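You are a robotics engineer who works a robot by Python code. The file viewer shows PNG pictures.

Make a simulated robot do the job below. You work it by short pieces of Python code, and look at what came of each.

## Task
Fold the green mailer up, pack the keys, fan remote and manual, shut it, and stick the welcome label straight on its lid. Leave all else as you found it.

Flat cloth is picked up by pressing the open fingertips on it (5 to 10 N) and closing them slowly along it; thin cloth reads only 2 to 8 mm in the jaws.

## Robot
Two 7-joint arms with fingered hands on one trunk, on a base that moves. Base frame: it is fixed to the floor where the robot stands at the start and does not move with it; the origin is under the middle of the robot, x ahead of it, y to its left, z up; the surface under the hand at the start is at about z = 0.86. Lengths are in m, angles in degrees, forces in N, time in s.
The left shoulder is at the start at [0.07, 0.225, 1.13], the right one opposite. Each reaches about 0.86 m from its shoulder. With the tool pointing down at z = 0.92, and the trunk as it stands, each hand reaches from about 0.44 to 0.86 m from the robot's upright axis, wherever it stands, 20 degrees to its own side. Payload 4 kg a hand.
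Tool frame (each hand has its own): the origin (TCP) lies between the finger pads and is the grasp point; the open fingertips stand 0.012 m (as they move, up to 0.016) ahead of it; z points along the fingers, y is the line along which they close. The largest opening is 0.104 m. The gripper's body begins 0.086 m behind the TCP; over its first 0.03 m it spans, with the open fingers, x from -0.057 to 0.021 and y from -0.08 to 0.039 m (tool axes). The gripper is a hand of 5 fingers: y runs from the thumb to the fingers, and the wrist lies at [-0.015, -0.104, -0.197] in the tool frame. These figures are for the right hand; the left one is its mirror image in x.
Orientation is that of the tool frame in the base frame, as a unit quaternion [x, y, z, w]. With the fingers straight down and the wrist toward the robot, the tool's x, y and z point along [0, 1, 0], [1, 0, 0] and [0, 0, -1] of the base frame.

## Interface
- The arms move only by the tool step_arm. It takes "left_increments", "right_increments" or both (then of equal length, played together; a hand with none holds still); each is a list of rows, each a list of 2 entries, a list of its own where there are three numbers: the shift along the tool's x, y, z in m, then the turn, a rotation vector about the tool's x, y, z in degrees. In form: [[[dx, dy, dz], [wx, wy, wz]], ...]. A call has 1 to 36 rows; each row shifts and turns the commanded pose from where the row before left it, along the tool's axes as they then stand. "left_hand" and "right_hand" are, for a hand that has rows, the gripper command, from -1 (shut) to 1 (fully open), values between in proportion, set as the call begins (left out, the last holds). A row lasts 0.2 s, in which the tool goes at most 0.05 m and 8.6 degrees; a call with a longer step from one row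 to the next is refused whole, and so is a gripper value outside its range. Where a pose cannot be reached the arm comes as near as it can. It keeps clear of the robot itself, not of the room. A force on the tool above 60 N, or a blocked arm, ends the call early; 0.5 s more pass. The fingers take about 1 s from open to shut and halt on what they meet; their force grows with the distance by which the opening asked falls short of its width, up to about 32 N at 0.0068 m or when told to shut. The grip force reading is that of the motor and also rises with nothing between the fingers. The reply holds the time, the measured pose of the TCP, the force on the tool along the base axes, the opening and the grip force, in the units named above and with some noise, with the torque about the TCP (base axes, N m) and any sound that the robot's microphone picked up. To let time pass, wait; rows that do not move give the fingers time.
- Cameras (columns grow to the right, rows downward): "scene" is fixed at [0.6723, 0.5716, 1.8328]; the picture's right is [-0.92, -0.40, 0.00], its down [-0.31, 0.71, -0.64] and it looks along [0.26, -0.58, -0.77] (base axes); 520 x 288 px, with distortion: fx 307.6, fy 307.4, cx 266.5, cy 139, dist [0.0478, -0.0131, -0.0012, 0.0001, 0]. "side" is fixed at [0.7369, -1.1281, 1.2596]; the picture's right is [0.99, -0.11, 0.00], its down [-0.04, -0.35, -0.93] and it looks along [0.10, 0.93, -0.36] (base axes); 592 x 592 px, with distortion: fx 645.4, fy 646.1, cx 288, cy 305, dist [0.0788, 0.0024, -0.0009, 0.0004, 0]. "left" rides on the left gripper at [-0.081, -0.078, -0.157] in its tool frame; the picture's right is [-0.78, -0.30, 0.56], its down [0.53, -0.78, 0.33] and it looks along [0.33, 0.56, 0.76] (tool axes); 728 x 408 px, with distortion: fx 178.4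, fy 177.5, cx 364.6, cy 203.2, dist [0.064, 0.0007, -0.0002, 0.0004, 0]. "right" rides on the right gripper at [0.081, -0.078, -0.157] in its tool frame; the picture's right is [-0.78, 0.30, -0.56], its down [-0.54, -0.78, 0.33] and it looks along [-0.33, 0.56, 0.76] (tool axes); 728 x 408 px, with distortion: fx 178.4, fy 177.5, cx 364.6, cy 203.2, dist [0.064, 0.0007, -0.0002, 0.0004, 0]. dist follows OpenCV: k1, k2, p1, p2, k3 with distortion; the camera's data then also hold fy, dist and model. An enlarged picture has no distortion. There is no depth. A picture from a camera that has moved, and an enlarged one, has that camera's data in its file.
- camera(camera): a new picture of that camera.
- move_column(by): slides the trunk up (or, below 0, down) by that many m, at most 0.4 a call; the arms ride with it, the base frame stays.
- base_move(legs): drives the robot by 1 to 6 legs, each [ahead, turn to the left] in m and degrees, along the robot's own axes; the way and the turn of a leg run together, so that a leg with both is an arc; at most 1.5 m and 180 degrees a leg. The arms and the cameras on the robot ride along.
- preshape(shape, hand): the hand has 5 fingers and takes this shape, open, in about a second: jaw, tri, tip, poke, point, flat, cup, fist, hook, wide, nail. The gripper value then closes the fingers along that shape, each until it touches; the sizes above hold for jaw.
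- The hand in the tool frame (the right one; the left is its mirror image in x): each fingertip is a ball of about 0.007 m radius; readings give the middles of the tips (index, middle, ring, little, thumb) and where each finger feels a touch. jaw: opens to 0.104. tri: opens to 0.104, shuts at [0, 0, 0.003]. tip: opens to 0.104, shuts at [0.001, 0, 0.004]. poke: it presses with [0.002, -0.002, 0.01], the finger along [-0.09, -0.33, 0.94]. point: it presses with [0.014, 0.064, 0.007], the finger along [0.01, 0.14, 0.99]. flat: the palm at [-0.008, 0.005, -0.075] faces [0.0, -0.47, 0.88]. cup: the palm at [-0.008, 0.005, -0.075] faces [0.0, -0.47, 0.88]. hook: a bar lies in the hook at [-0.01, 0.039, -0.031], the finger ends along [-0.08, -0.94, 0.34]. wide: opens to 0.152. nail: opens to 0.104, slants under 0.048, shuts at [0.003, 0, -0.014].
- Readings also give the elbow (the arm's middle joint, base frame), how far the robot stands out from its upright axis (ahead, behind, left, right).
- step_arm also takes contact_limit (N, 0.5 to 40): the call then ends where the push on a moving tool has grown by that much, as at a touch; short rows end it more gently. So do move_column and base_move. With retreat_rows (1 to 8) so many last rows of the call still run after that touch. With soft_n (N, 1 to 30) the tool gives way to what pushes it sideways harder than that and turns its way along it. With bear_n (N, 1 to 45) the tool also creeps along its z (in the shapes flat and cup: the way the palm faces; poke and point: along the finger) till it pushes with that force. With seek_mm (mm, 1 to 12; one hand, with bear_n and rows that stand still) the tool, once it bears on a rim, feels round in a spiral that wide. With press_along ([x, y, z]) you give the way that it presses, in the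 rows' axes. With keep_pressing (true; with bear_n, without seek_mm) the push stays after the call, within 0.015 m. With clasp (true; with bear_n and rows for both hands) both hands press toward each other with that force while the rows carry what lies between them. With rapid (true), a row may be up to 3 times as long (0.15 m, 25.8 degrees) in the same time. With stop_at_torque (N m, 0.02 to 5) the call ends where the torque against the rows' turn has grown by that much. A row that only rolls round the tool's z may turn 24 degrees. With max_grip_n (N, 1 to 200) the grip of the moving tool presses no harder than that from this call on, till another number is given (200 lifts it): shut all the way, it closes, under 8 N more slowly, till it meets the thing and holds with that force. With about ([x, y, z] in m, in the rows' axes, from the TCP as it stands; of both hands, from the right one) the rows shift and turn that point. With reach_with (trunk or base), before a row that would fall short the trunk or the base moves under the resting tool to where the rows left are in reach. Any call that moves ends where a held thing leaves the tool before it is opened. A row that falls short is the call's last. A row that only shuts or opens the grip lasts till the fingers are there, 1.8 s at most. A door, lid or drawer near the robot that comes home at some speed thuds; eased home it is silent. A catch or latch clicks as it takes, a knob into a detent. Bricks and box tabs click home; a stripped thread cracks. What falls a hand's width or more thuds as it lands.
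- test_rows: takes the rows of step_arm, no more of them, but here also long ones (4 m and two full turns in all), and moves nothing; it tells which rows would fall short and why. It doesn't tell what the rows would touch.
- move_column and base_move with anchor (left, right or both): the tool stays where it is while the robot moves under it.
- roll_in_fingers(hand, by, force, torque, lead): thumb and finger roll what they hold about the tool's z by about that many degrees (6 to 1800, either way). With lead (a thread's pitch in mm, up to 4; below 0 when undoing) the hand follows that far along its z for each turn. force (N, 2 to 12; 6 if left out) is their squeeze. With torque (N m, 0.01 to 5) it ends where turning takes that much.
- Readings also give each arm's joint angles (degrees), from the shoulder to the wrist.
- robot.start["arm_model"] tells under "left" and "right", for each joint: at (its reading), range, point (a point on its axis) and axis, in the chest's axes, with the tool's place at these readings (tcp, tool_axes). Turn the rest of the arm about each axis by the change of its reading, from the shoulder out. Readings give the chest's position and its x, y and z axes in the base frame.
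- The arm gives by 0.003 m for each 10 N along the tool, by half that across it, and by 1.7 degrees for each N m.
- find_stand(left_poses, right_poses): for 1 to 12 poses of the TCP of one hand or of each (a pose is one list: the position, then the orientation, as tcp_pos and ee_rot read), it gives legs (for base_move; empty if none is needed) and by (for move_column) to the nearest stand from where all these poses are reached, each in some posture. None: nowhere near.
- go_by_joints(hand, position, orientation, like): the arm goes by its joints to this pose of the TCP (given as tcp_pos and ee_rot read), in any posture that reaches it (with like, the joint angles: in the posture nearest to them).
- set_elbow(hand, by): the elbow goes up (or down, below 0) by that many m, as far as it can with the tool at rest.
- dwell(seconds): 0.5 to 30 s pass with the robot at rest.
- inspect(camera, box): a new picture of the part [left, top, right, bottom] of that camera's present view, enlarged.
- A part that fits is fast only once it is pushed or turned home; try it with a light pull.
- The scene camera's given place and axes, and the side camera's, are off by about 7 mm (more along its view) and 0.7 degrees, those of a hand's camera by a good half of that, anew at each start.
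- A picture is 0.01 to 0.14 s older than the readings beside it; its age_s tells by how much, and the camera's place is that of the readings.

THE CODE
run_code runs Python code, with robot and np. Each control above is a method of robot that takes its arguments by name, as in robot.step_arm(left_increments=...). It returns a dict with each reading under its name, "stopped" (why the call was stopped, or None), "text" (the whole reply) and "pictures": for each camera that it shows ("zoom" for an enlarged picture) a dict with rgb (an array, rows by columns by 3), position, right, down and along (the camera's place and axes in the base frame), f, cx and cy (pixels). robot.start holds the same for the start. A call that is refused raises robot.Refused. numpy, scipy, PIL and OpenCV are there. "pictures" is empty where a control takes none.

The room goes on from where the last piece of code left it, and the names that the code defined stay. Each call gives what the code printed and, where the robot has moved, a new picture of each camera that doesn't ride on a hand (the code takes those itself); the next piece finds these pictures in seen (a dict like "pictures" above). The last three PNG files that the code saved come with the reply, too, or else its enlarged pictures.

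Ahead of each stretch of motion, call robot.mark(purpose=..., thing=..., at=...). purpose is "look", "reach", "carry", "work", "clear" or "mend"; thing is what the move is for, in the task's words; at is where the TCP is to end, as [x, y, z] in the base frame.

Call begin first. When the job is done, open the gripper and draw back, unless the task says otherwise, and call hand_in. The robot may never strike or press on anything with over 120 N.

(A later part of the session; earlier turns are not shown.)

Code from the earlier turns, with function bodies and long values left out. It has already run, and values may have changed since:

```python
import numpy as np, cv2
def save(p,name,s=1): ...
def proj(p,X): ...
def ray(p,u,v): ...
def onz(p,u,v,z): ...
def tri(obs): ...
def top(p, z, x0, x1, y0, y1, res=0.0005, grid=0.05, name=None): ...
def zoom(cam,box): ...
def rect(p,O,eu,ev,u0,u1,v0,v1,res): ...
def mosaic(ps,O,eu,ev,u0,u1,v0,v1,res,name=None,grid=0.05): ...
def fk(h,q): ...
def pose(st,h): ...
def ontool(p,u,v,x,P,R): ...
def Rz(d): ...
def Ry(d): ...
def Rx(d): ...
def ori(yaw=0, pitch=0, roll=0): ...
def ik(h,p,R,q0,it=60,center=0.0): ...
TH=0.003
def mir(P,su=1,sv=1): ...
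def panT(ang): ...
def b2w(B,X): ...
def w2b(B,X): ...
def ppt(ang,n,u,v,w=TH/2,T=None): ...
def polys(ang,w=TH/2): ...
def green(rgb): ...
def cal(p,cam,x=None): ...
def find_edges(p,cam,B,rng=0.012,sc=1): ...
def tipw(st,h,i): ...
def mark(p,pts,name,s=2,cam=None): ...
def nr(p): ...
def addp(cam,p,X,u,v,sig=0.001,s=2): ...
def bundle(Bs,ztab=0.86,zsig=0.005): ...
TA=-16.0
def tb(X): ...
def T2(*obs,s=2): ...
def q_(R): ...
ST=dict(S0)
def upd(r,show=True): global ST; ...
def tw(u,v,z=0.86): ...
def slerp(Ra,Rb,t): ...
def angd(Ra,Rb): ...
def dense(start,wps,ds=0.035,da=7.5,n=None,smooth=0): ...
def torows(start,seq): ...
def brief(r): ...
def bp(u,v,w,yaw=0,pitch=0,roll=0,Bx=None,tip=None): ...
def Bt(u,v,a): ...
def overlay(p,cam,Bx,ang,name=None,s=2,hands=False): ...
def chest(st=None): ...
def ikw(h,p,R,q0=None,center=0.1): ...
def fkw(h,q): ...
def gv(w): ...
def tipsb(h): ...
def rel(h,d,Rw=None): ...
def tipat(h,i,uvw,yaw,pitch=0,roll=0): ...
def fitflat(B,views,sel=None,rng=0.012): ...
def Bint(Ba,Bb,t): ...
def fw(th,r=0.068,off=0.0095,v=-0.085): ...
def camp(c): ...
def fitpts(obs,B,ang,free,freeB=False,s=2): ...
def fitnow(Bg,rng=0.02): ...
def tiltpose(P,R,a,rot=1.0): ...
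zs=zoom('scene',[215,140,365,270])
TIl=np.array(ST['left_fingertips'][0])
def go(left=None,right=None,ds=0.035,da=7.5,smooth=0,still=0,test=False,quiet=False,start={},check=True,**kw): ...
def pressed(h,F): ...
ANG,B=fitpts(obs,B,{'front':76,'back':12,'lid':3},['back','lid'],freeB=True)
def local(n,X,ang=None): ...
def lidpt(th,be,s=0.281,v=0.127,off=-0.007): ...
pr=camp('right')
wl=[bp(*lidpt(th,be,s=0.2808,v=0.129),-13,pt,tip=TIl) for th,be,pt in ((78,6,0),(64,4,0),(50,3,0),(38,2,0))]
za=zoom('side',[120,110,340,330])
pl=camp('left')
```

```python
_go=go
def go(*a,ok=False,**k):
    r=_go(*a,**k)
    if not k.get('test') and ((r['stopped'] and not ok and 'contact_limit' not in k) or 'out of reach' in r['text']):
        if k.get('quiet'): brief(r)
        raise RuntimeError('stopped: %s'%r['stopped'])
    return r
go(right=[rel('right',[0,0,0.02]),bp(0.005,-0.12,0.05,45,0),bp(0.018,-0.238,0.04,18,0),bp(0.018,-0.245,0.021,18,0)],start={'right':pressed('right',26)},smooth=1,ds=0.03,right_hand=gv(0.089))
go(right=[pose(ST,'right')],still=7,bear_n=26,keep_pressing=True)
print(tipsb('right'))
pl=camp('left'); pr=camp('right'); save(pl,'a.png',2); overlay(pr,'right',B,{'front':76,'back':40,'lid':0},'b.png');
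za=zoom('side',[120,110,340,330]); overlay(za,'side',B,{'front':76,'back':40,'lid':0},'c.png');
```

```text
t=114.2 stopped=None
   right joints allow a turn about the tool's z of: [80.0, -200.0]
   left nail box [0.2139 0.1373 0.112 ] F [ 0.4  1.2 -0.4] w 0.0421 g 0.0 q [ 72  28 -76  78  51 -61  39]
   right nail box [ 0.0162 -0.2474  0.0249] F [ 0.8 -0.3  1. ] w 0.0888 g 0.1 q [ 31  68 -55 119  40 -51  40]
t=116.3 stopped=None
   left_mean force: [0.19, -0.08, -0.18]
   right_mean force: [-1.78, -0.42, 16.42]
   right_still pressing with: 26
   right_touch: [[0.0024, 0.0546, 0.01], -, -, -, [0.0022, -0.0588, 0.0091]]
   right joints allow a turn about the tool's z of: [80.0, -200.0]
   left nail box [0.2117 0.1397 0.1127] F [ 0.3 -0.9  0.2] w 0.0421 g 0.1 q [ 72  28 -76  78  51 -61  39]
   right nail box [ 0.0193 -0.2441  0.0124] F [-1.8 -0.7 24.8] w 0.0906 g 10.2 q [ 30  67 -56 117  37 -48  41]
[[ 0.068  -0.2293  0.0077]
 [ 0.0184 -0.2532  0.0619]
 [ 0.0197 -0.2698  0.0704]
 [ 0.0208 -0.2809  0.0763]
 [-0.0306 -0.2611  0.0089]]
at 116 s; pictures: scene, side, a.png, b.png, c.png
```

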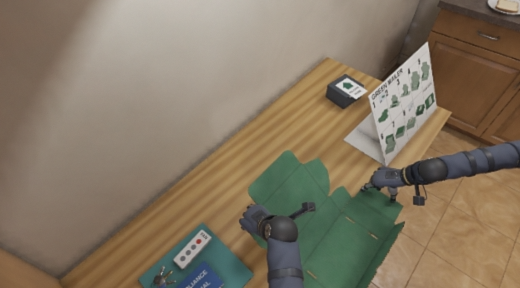

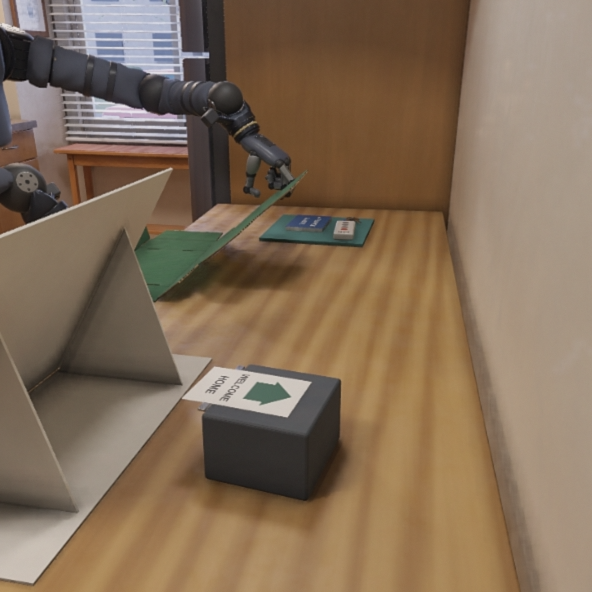

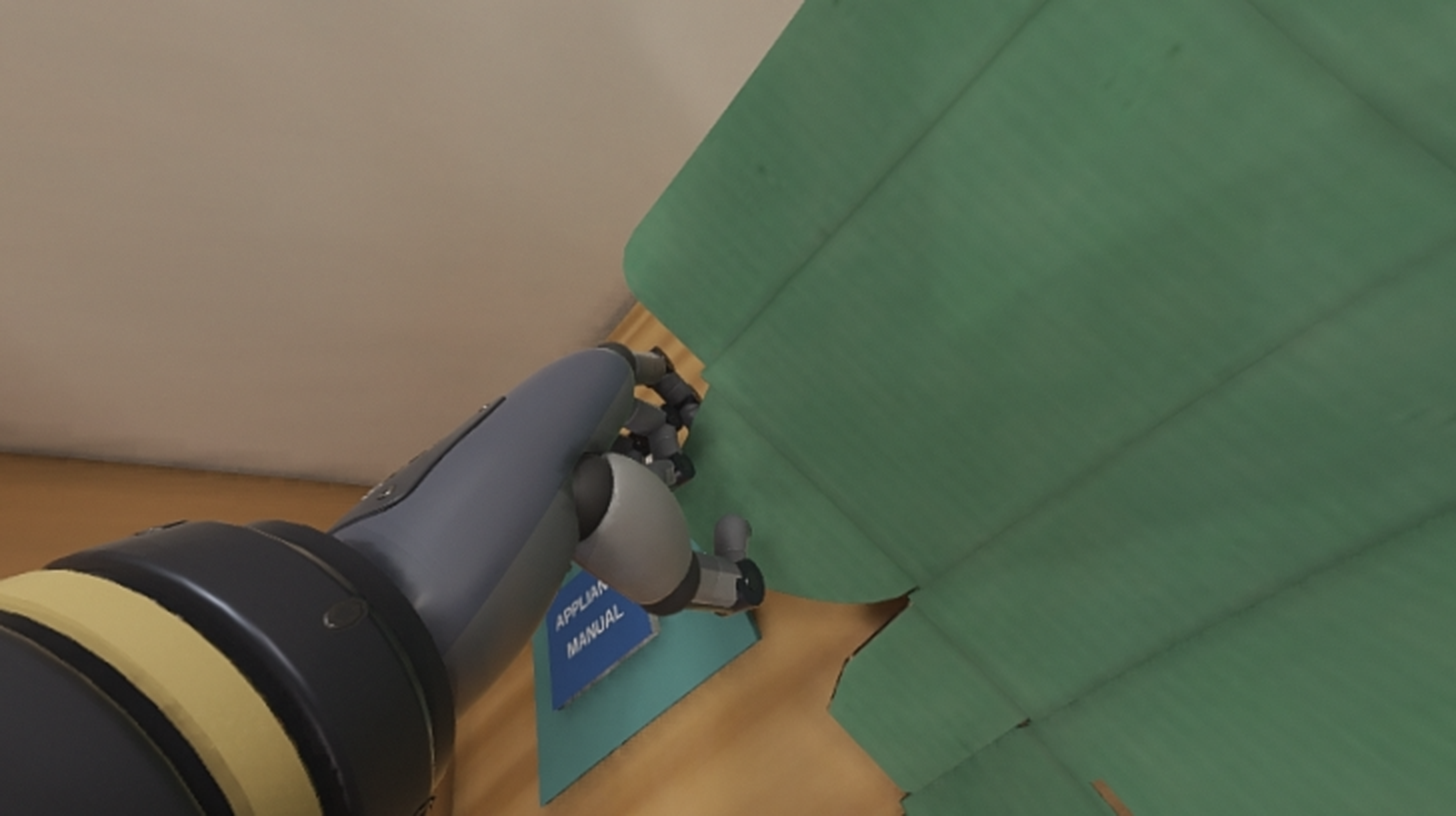

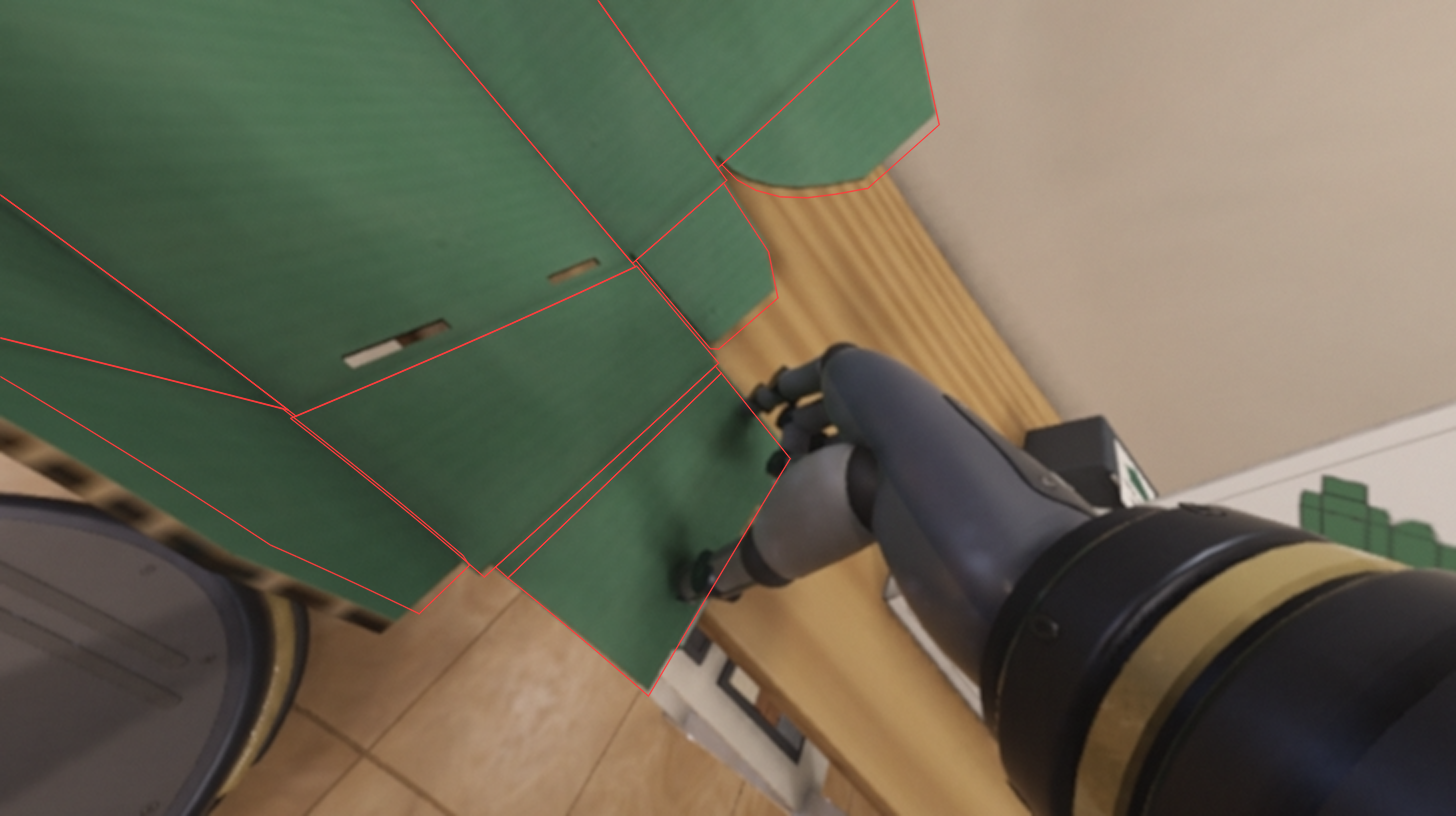

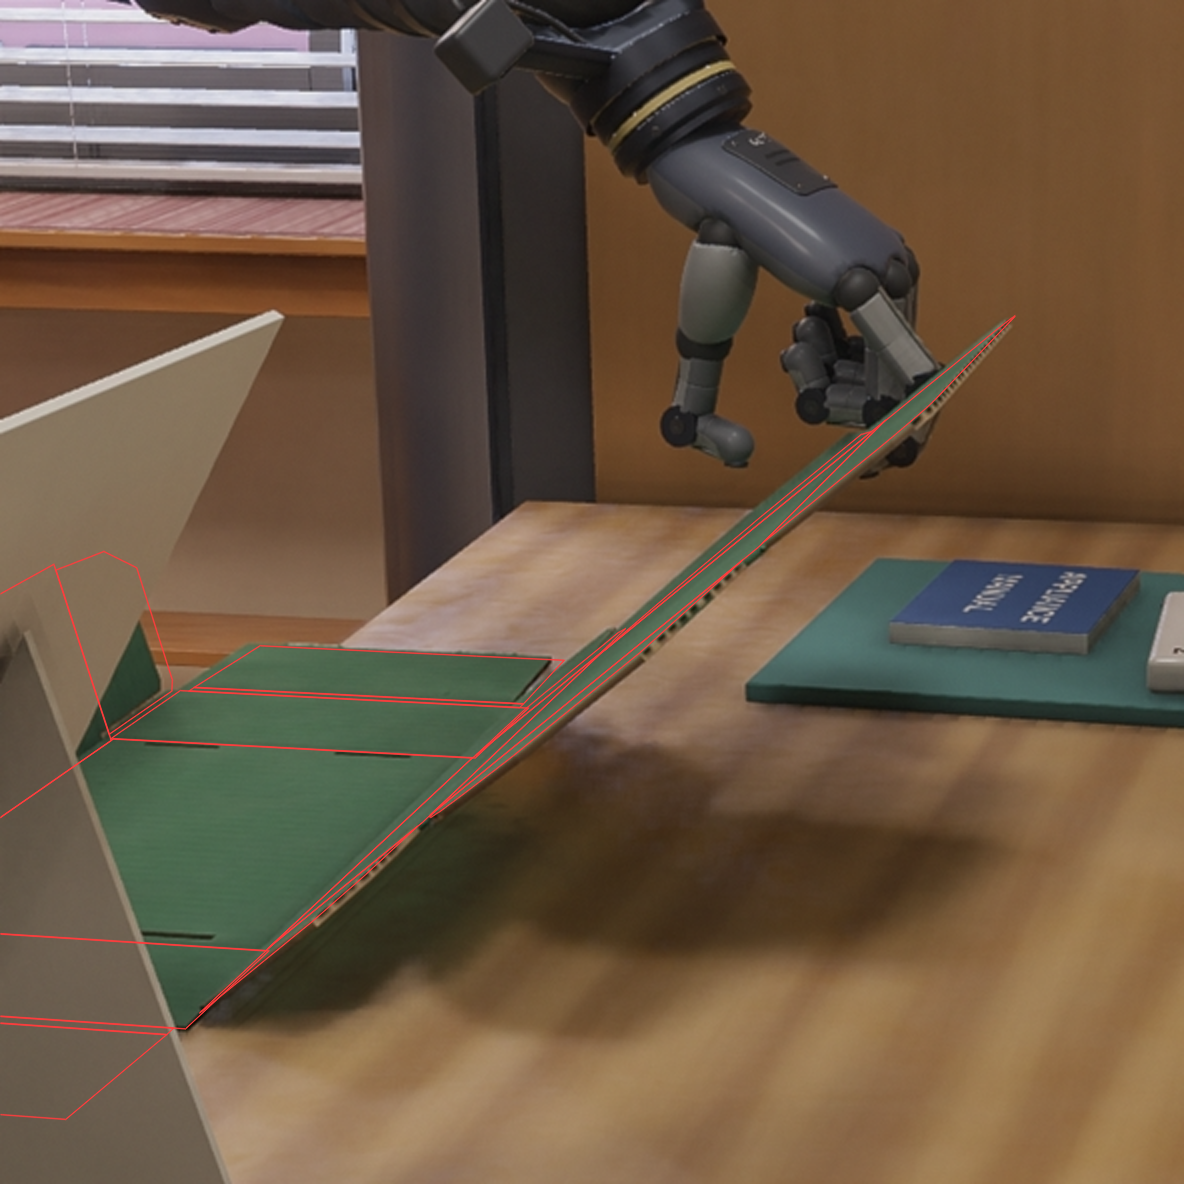

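```python
obs=[('right',pr,(397,344),'floor',-0.0405,-0.1128,TH),('right',pr,(574,270),'floor',0.0405,-0.1128,TH),('right',pr,(649,690),'inR',-0.0712,-0.275,TH),('right',pr,(385,630),'feR',-0.1335,-0.1888,TH/2),
('side',za,(549,659),'inL',0.0712,0.275,TH),('side',za,(372,755),'floor',0.0405,0.1128,TH),('side',za,(181,745),'floor',-0.0405,0.1128,TH),('side',za,(180,935),'floor',0.0405,-0.1128,TH),('side',za,(318,921),'beR',0.1335,-0.1888,TH/2),('side',za,(762,549),'lid',0.302,-0.1083,TH/2),
('left',pl,(702,372),'lid',0.302,0.1083,TH),('left',pl,(918,588),'back',0.1525,0.1095,TH),('left',pl,(1028,721),'floor',0.0785,0.1165,TH)]
ANG,B=fitpts(obs,B,{'front':70,'back':40,'lid':0},['front','back','lid'],freeB=True)
print(tb(B[:3]),B[3]-TA,local('duL',tipsb('left')[0]))
wl=[bp(*lidpt(th,be,s=0.2802,v=0.129),-13,pt,tip=TIl) for th,be,pt in ((42,1,0),(52,3,0),(62,4,0),(72,6,0),(82,7,0),(92,7,0),(102,7,0),(112,7,2),(121,7,4),(129,7,6),(135,8,8))]
robot.mark(purpose='work',thing='rear wall of the green mailer',at=wl[-1][0].tolist())
go(left=wl,ds=0.03,still=3)
print(tipsb('left')[0])
pr=camp('right'); overlay(pr,'right',B,{'front':68,'back':135,'lid':8},'b.png');
zs=zoom('scene',[280,195,430,288]); overlay(zs,'scene',B,{'front':68,'back':135,'lid':8},'a.png');
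```

```text
{'front': np.float64(71.6), 'back': np.float64(37.7), 'lid': np.float64(2.5)} [  0.6024   0.1588   0.86   -16.187 ] res mm [2.  2.1 1.1 1.1 2.7 1.5 1.5 3.4 1.2 0.5 2.7 1.6 0.2]
[0.5353 0.3187 0.86  ] -0.18698681374209158 [ 0.2845  0.1281 -0.0063]
left hand would fall short: row 18, 19 (row 18: joint 4 at its end (1 is at the shoulder); short by 0.029 m and 2.0 degrees; the last pose is in reach with the trunk moved by 0.1 m; with reach_with the robot looks for a place from which the rows are in reach)
left fingertips at the last pose, as now bent (base frame): [[0.568, 0.302, 0.998], [0.541, 0.329, 1.026], [0.545, 0.345, 1.034], [0.55, 0.356, 1.04], [0.518, 0.33, 0.991]]
Traceback (most recent call last):
  File "code49", line 9, in <module>
    go(left=wl,ds=0.03,still=3)
    ~~^^^^^^^^^^^^^^^^^^^^^^^^^
  File "code48", line 4, in go
    r=_go(*a,**k)
  File "code41", line 15, in go
    if 'every row is in reach' not in r['text']: print(r['text']); raise RuntimeError('not in reach; nothing moved')
                                                                   ^^^^^^^^^^^^^^^^^^^^^^^^^^^^^^^^^^^^^^^^^^^^^^^^^
RuntimeError: not in reach; nothing moved
at 116 s; pictures: scene, side
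```

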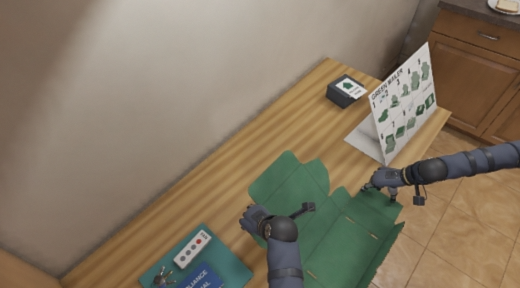

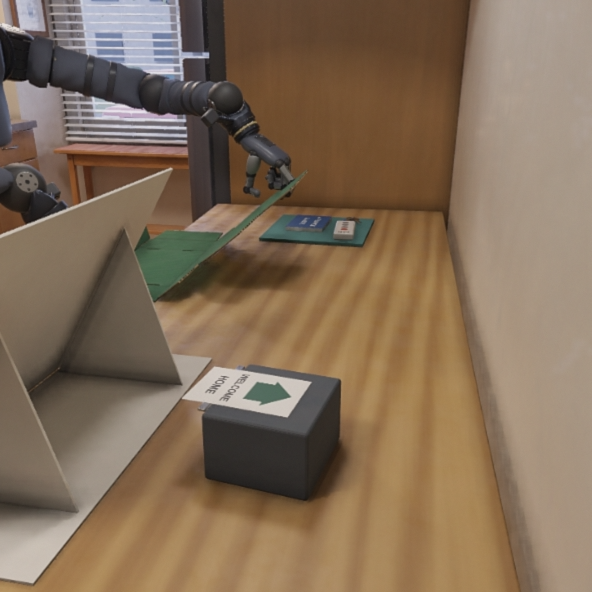

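```python
def backpath(L): return [bp(*lidpt(th,be,s=0.2802,v=0.129),yw,pt,tip=TIl) for th,be,yw,pt in L]
wl=backpath(((42,2,-13,0),(52,3,-13,0),(62,4,-13,0),(72,6,-15,0),(82,7,-20,0),(92,7,-26,0),(102,7,-33,0),(112,7,-40,0),(121,7,-46,0),(129,7,-51,0),(135,8,-55,0)))
go(left=wl,ds=0.03,still=3)
print(tipsb('left')[0])
pr=camp('right'); overlay(pr,'right',B,{'front':71,'back':135,'lid':8},'b.png');
zs=zoom('scene',[280,195,430,288]); overlay(zs,'scene',B,{'front':71,'back':135,'lid':8},'a.png');
```

```text
t=121.7 stopped=None
   left_mean force: [0.22, -0.49, 0.98]
   left_touch: [[-0.0052, 0.0236, -0.0065], -, -, -, -]
   right_mean force: [-0.44, 0.71, 26.25]
   right_still pressing with: 26
   right_touch: [[0.0009, 0.053, 0.0113], -, -, -, [0.002, -0.0566, 0.0101]]
   left joints allow a turn about the tool's z of: [210.0, -20.0]
   left nail box [-0.0888  0.1533  0.1231] F [0.2 0.7 1.1] w 0.0419 g 0.0 q [ 62  63 -77 138  60 -56  21]
   right nail box [ 0.0188 -0.2456  0.014 ] F [-0.4  0.1 25.8] w 0.0914 g 12.6 q [ 30  67 -56 117  38 -49  40]
[-0.0735  0.1302  0.1371]
at 122 s; pictures: scene, side, b.png, a.png
```

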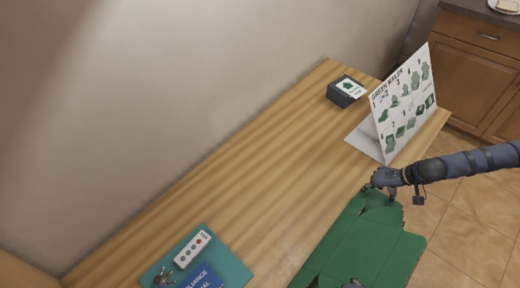

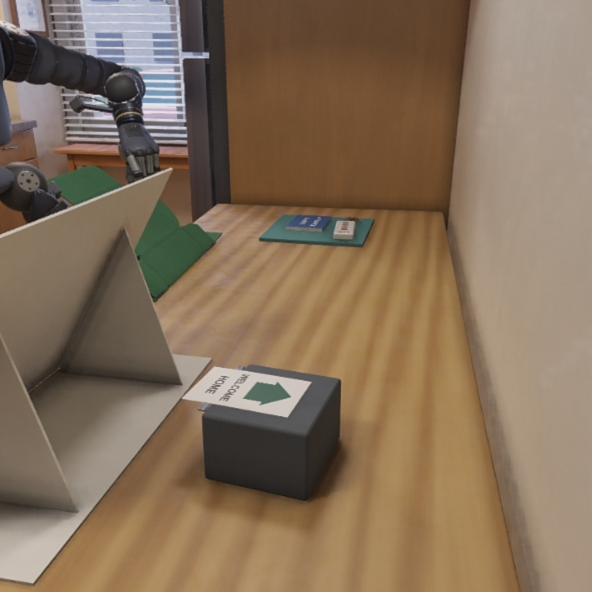

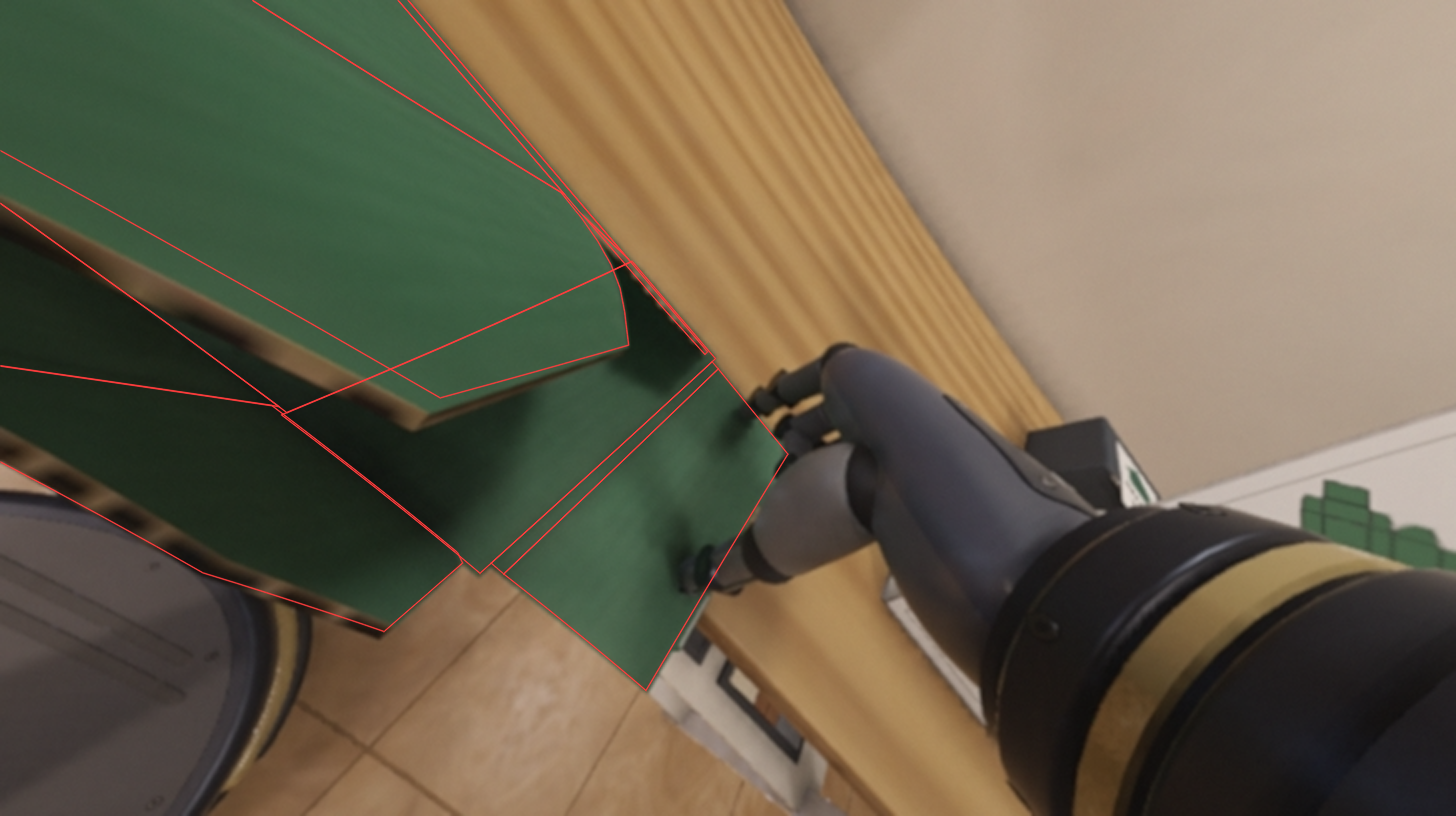

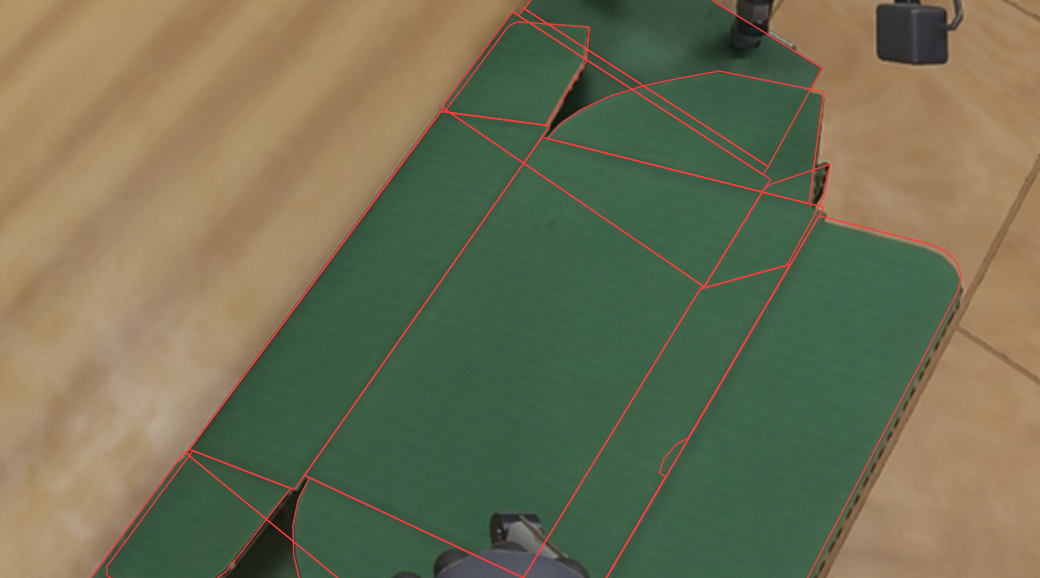

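```python
r=robot.dwell(seconds=10); upd(r,False); print([l for l in r['text'].split('\n') if 'mean' in l])
wl=backpath(((127,6,-49,0),(115,4,-42,0),(102,2,-33,0),(90,1,-25,0),(78,0,-18,0),(66,0,-15,0),(60,0,-15,0)))
go(left=wl,ds=0.035,still=3)
za=zoom('side',[100,90,320,310]); overlay(za,'side',B,{'front':71,'back':70,'lid':0},'a.png');
pr=camp('right'); overlay(pr,'right',B,{'front':71,'back':70,'lid':0},'b.png');
```

```text
['left_mean force: [0.4, -0.23, 0.85]', 'right_mean force: [-0.32, 0.44, 26.05]']
t=134.8 stopped=None
   left_mean force: [0.07, 0.1, -0.15]
   right_mean force: [-0.62, 0.27, 25.93]
   right_still pressing with: 26
   right_touch: [[0.0014, 0.0523, 0.0109], -, -, -, [0.0013, -0.0568, 0.0094]]
   left joints allow a turn about the tool's z of: [120.0, -140.0]
   left nail box [0.159  0.1343 0.1617] F [-0.7  0.9 -0.6] w 0.0427 g 0.1 q [ 73  34 -74  95  52 -70  44]
   right nail box [ 0.0189 -0.2455  0.0142] F [ 0.5  0.9 26. ] w 0.0914 g 13.2 q [ 30  67 -56 117  38 -49  40]
at 135 s; pictures: scene, side, a.png, b.png
```

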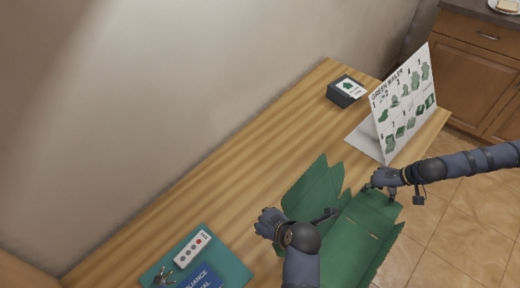

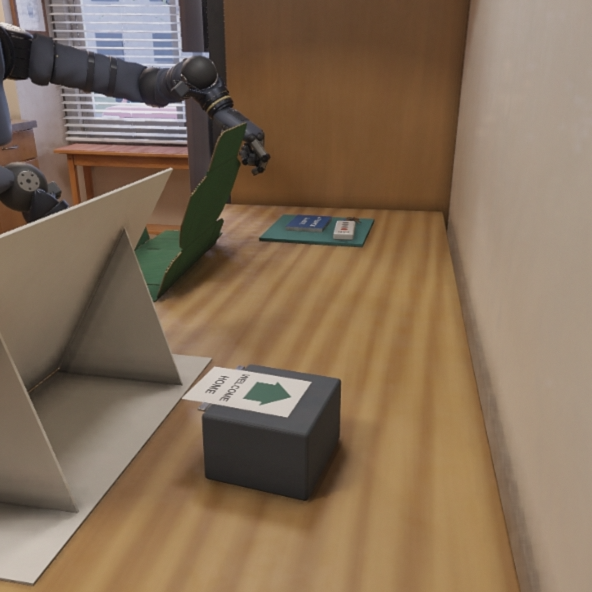

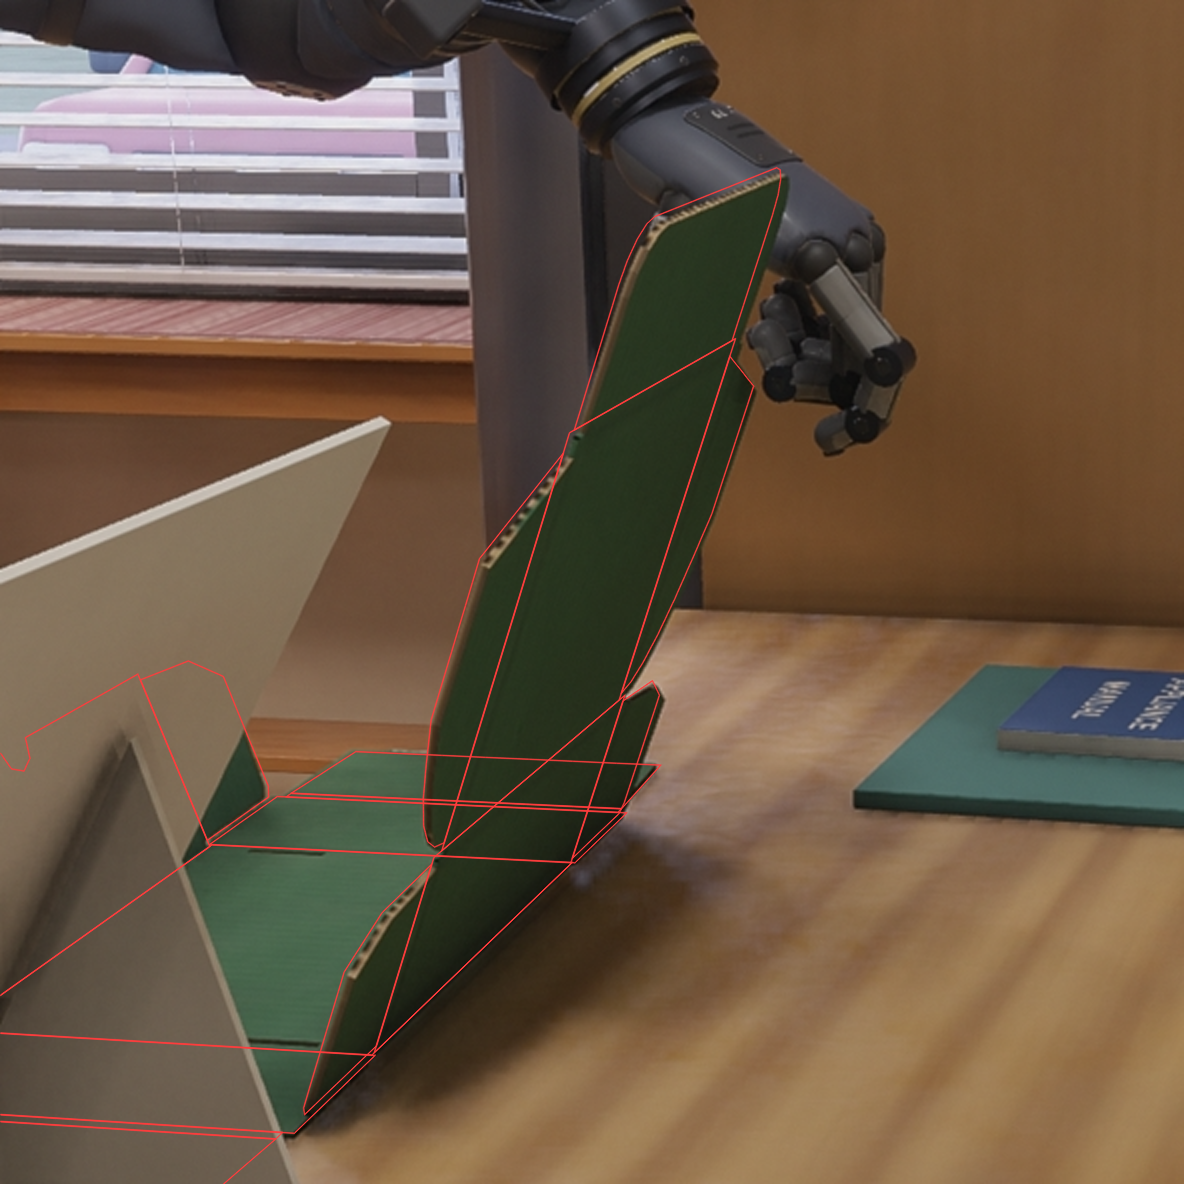

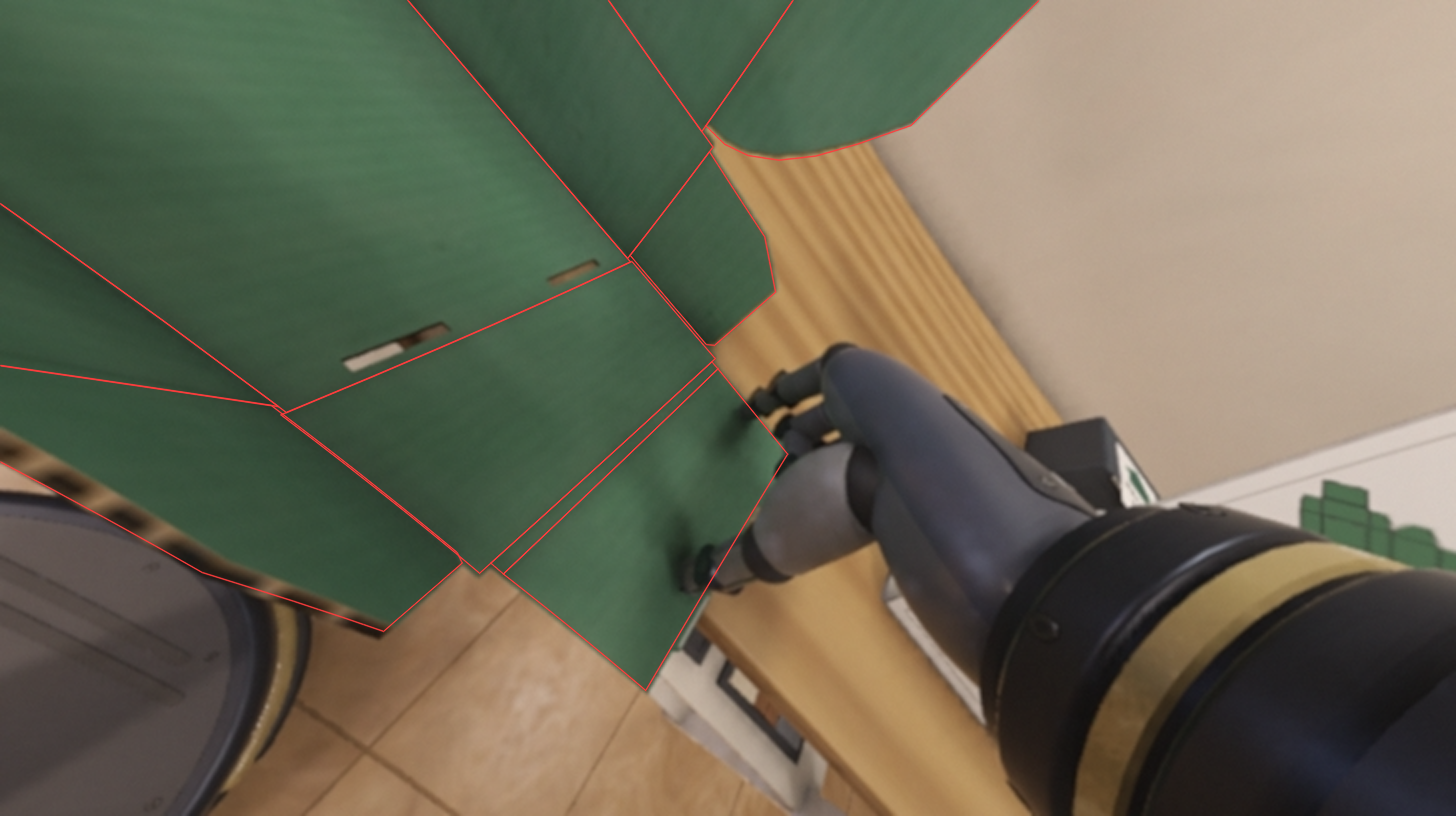

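```python
ANG={'front':71,'back':69.5,'lid':0}
TPl=np.array([-0.014,0.063,0.0])
wl=[rel('left',[0.0,0.035,0.015]),bp(0.135,0.225,0.10,-70,22,tip=TPl)]
robot.mark(purpose='reach',thing='left rear ear of the green mailer',at=wl[-1][0].tolist())
go(left=wl,smooth=1,quiet=True)
r=robot.preshape(shape='point',hand='left'); upd(r,False); brief(r); print(ST['left_fingertips'])
zs=zoom('scene',[195,190,345,288]); mark(zs,[tipw(ST,'left',i) for i in range(5)],'a.png',cam='scene')
za=zoom('side',[170,90,310,250]); mark(za,[tipw(ST,'left',i) for i in range(5)],'b.png',cam='side')
pl=camp('left'); overlay(pl,'left',B,ANG,'c.png');
```

```text
t=139.1 stopped=None
   right_still pressing with: 26
   right_touch: [[0.0005, 0.0518, 0.0113], -, -, -, [0.0021, -0.0571, 0.0096]]
   left point box [0.1286 0.2867 0.0752] F [0.7 0.1 0.7] w 0.0001 g 0.0 q [ 50  50 -54  69 123 -60 -78]
   right nail box [ 0.0189 -0.2455  0.0142] F [-0.6 -0.8 26.3] w 0.0914 g 12.8 q [ 30  67 -56 117  38 -49  40]
[[-0.0147, 0.0682, -0.0021], [0.0107, -0.0064, -0.0551], [0.0252, -0.0098, -0.0579], [0.0384, -0.0106, -0.0598], [-0.0194, 0.0328, -0.0272]]
at 139 s; pictures: scene, side, a.png, b.png, c.png
```

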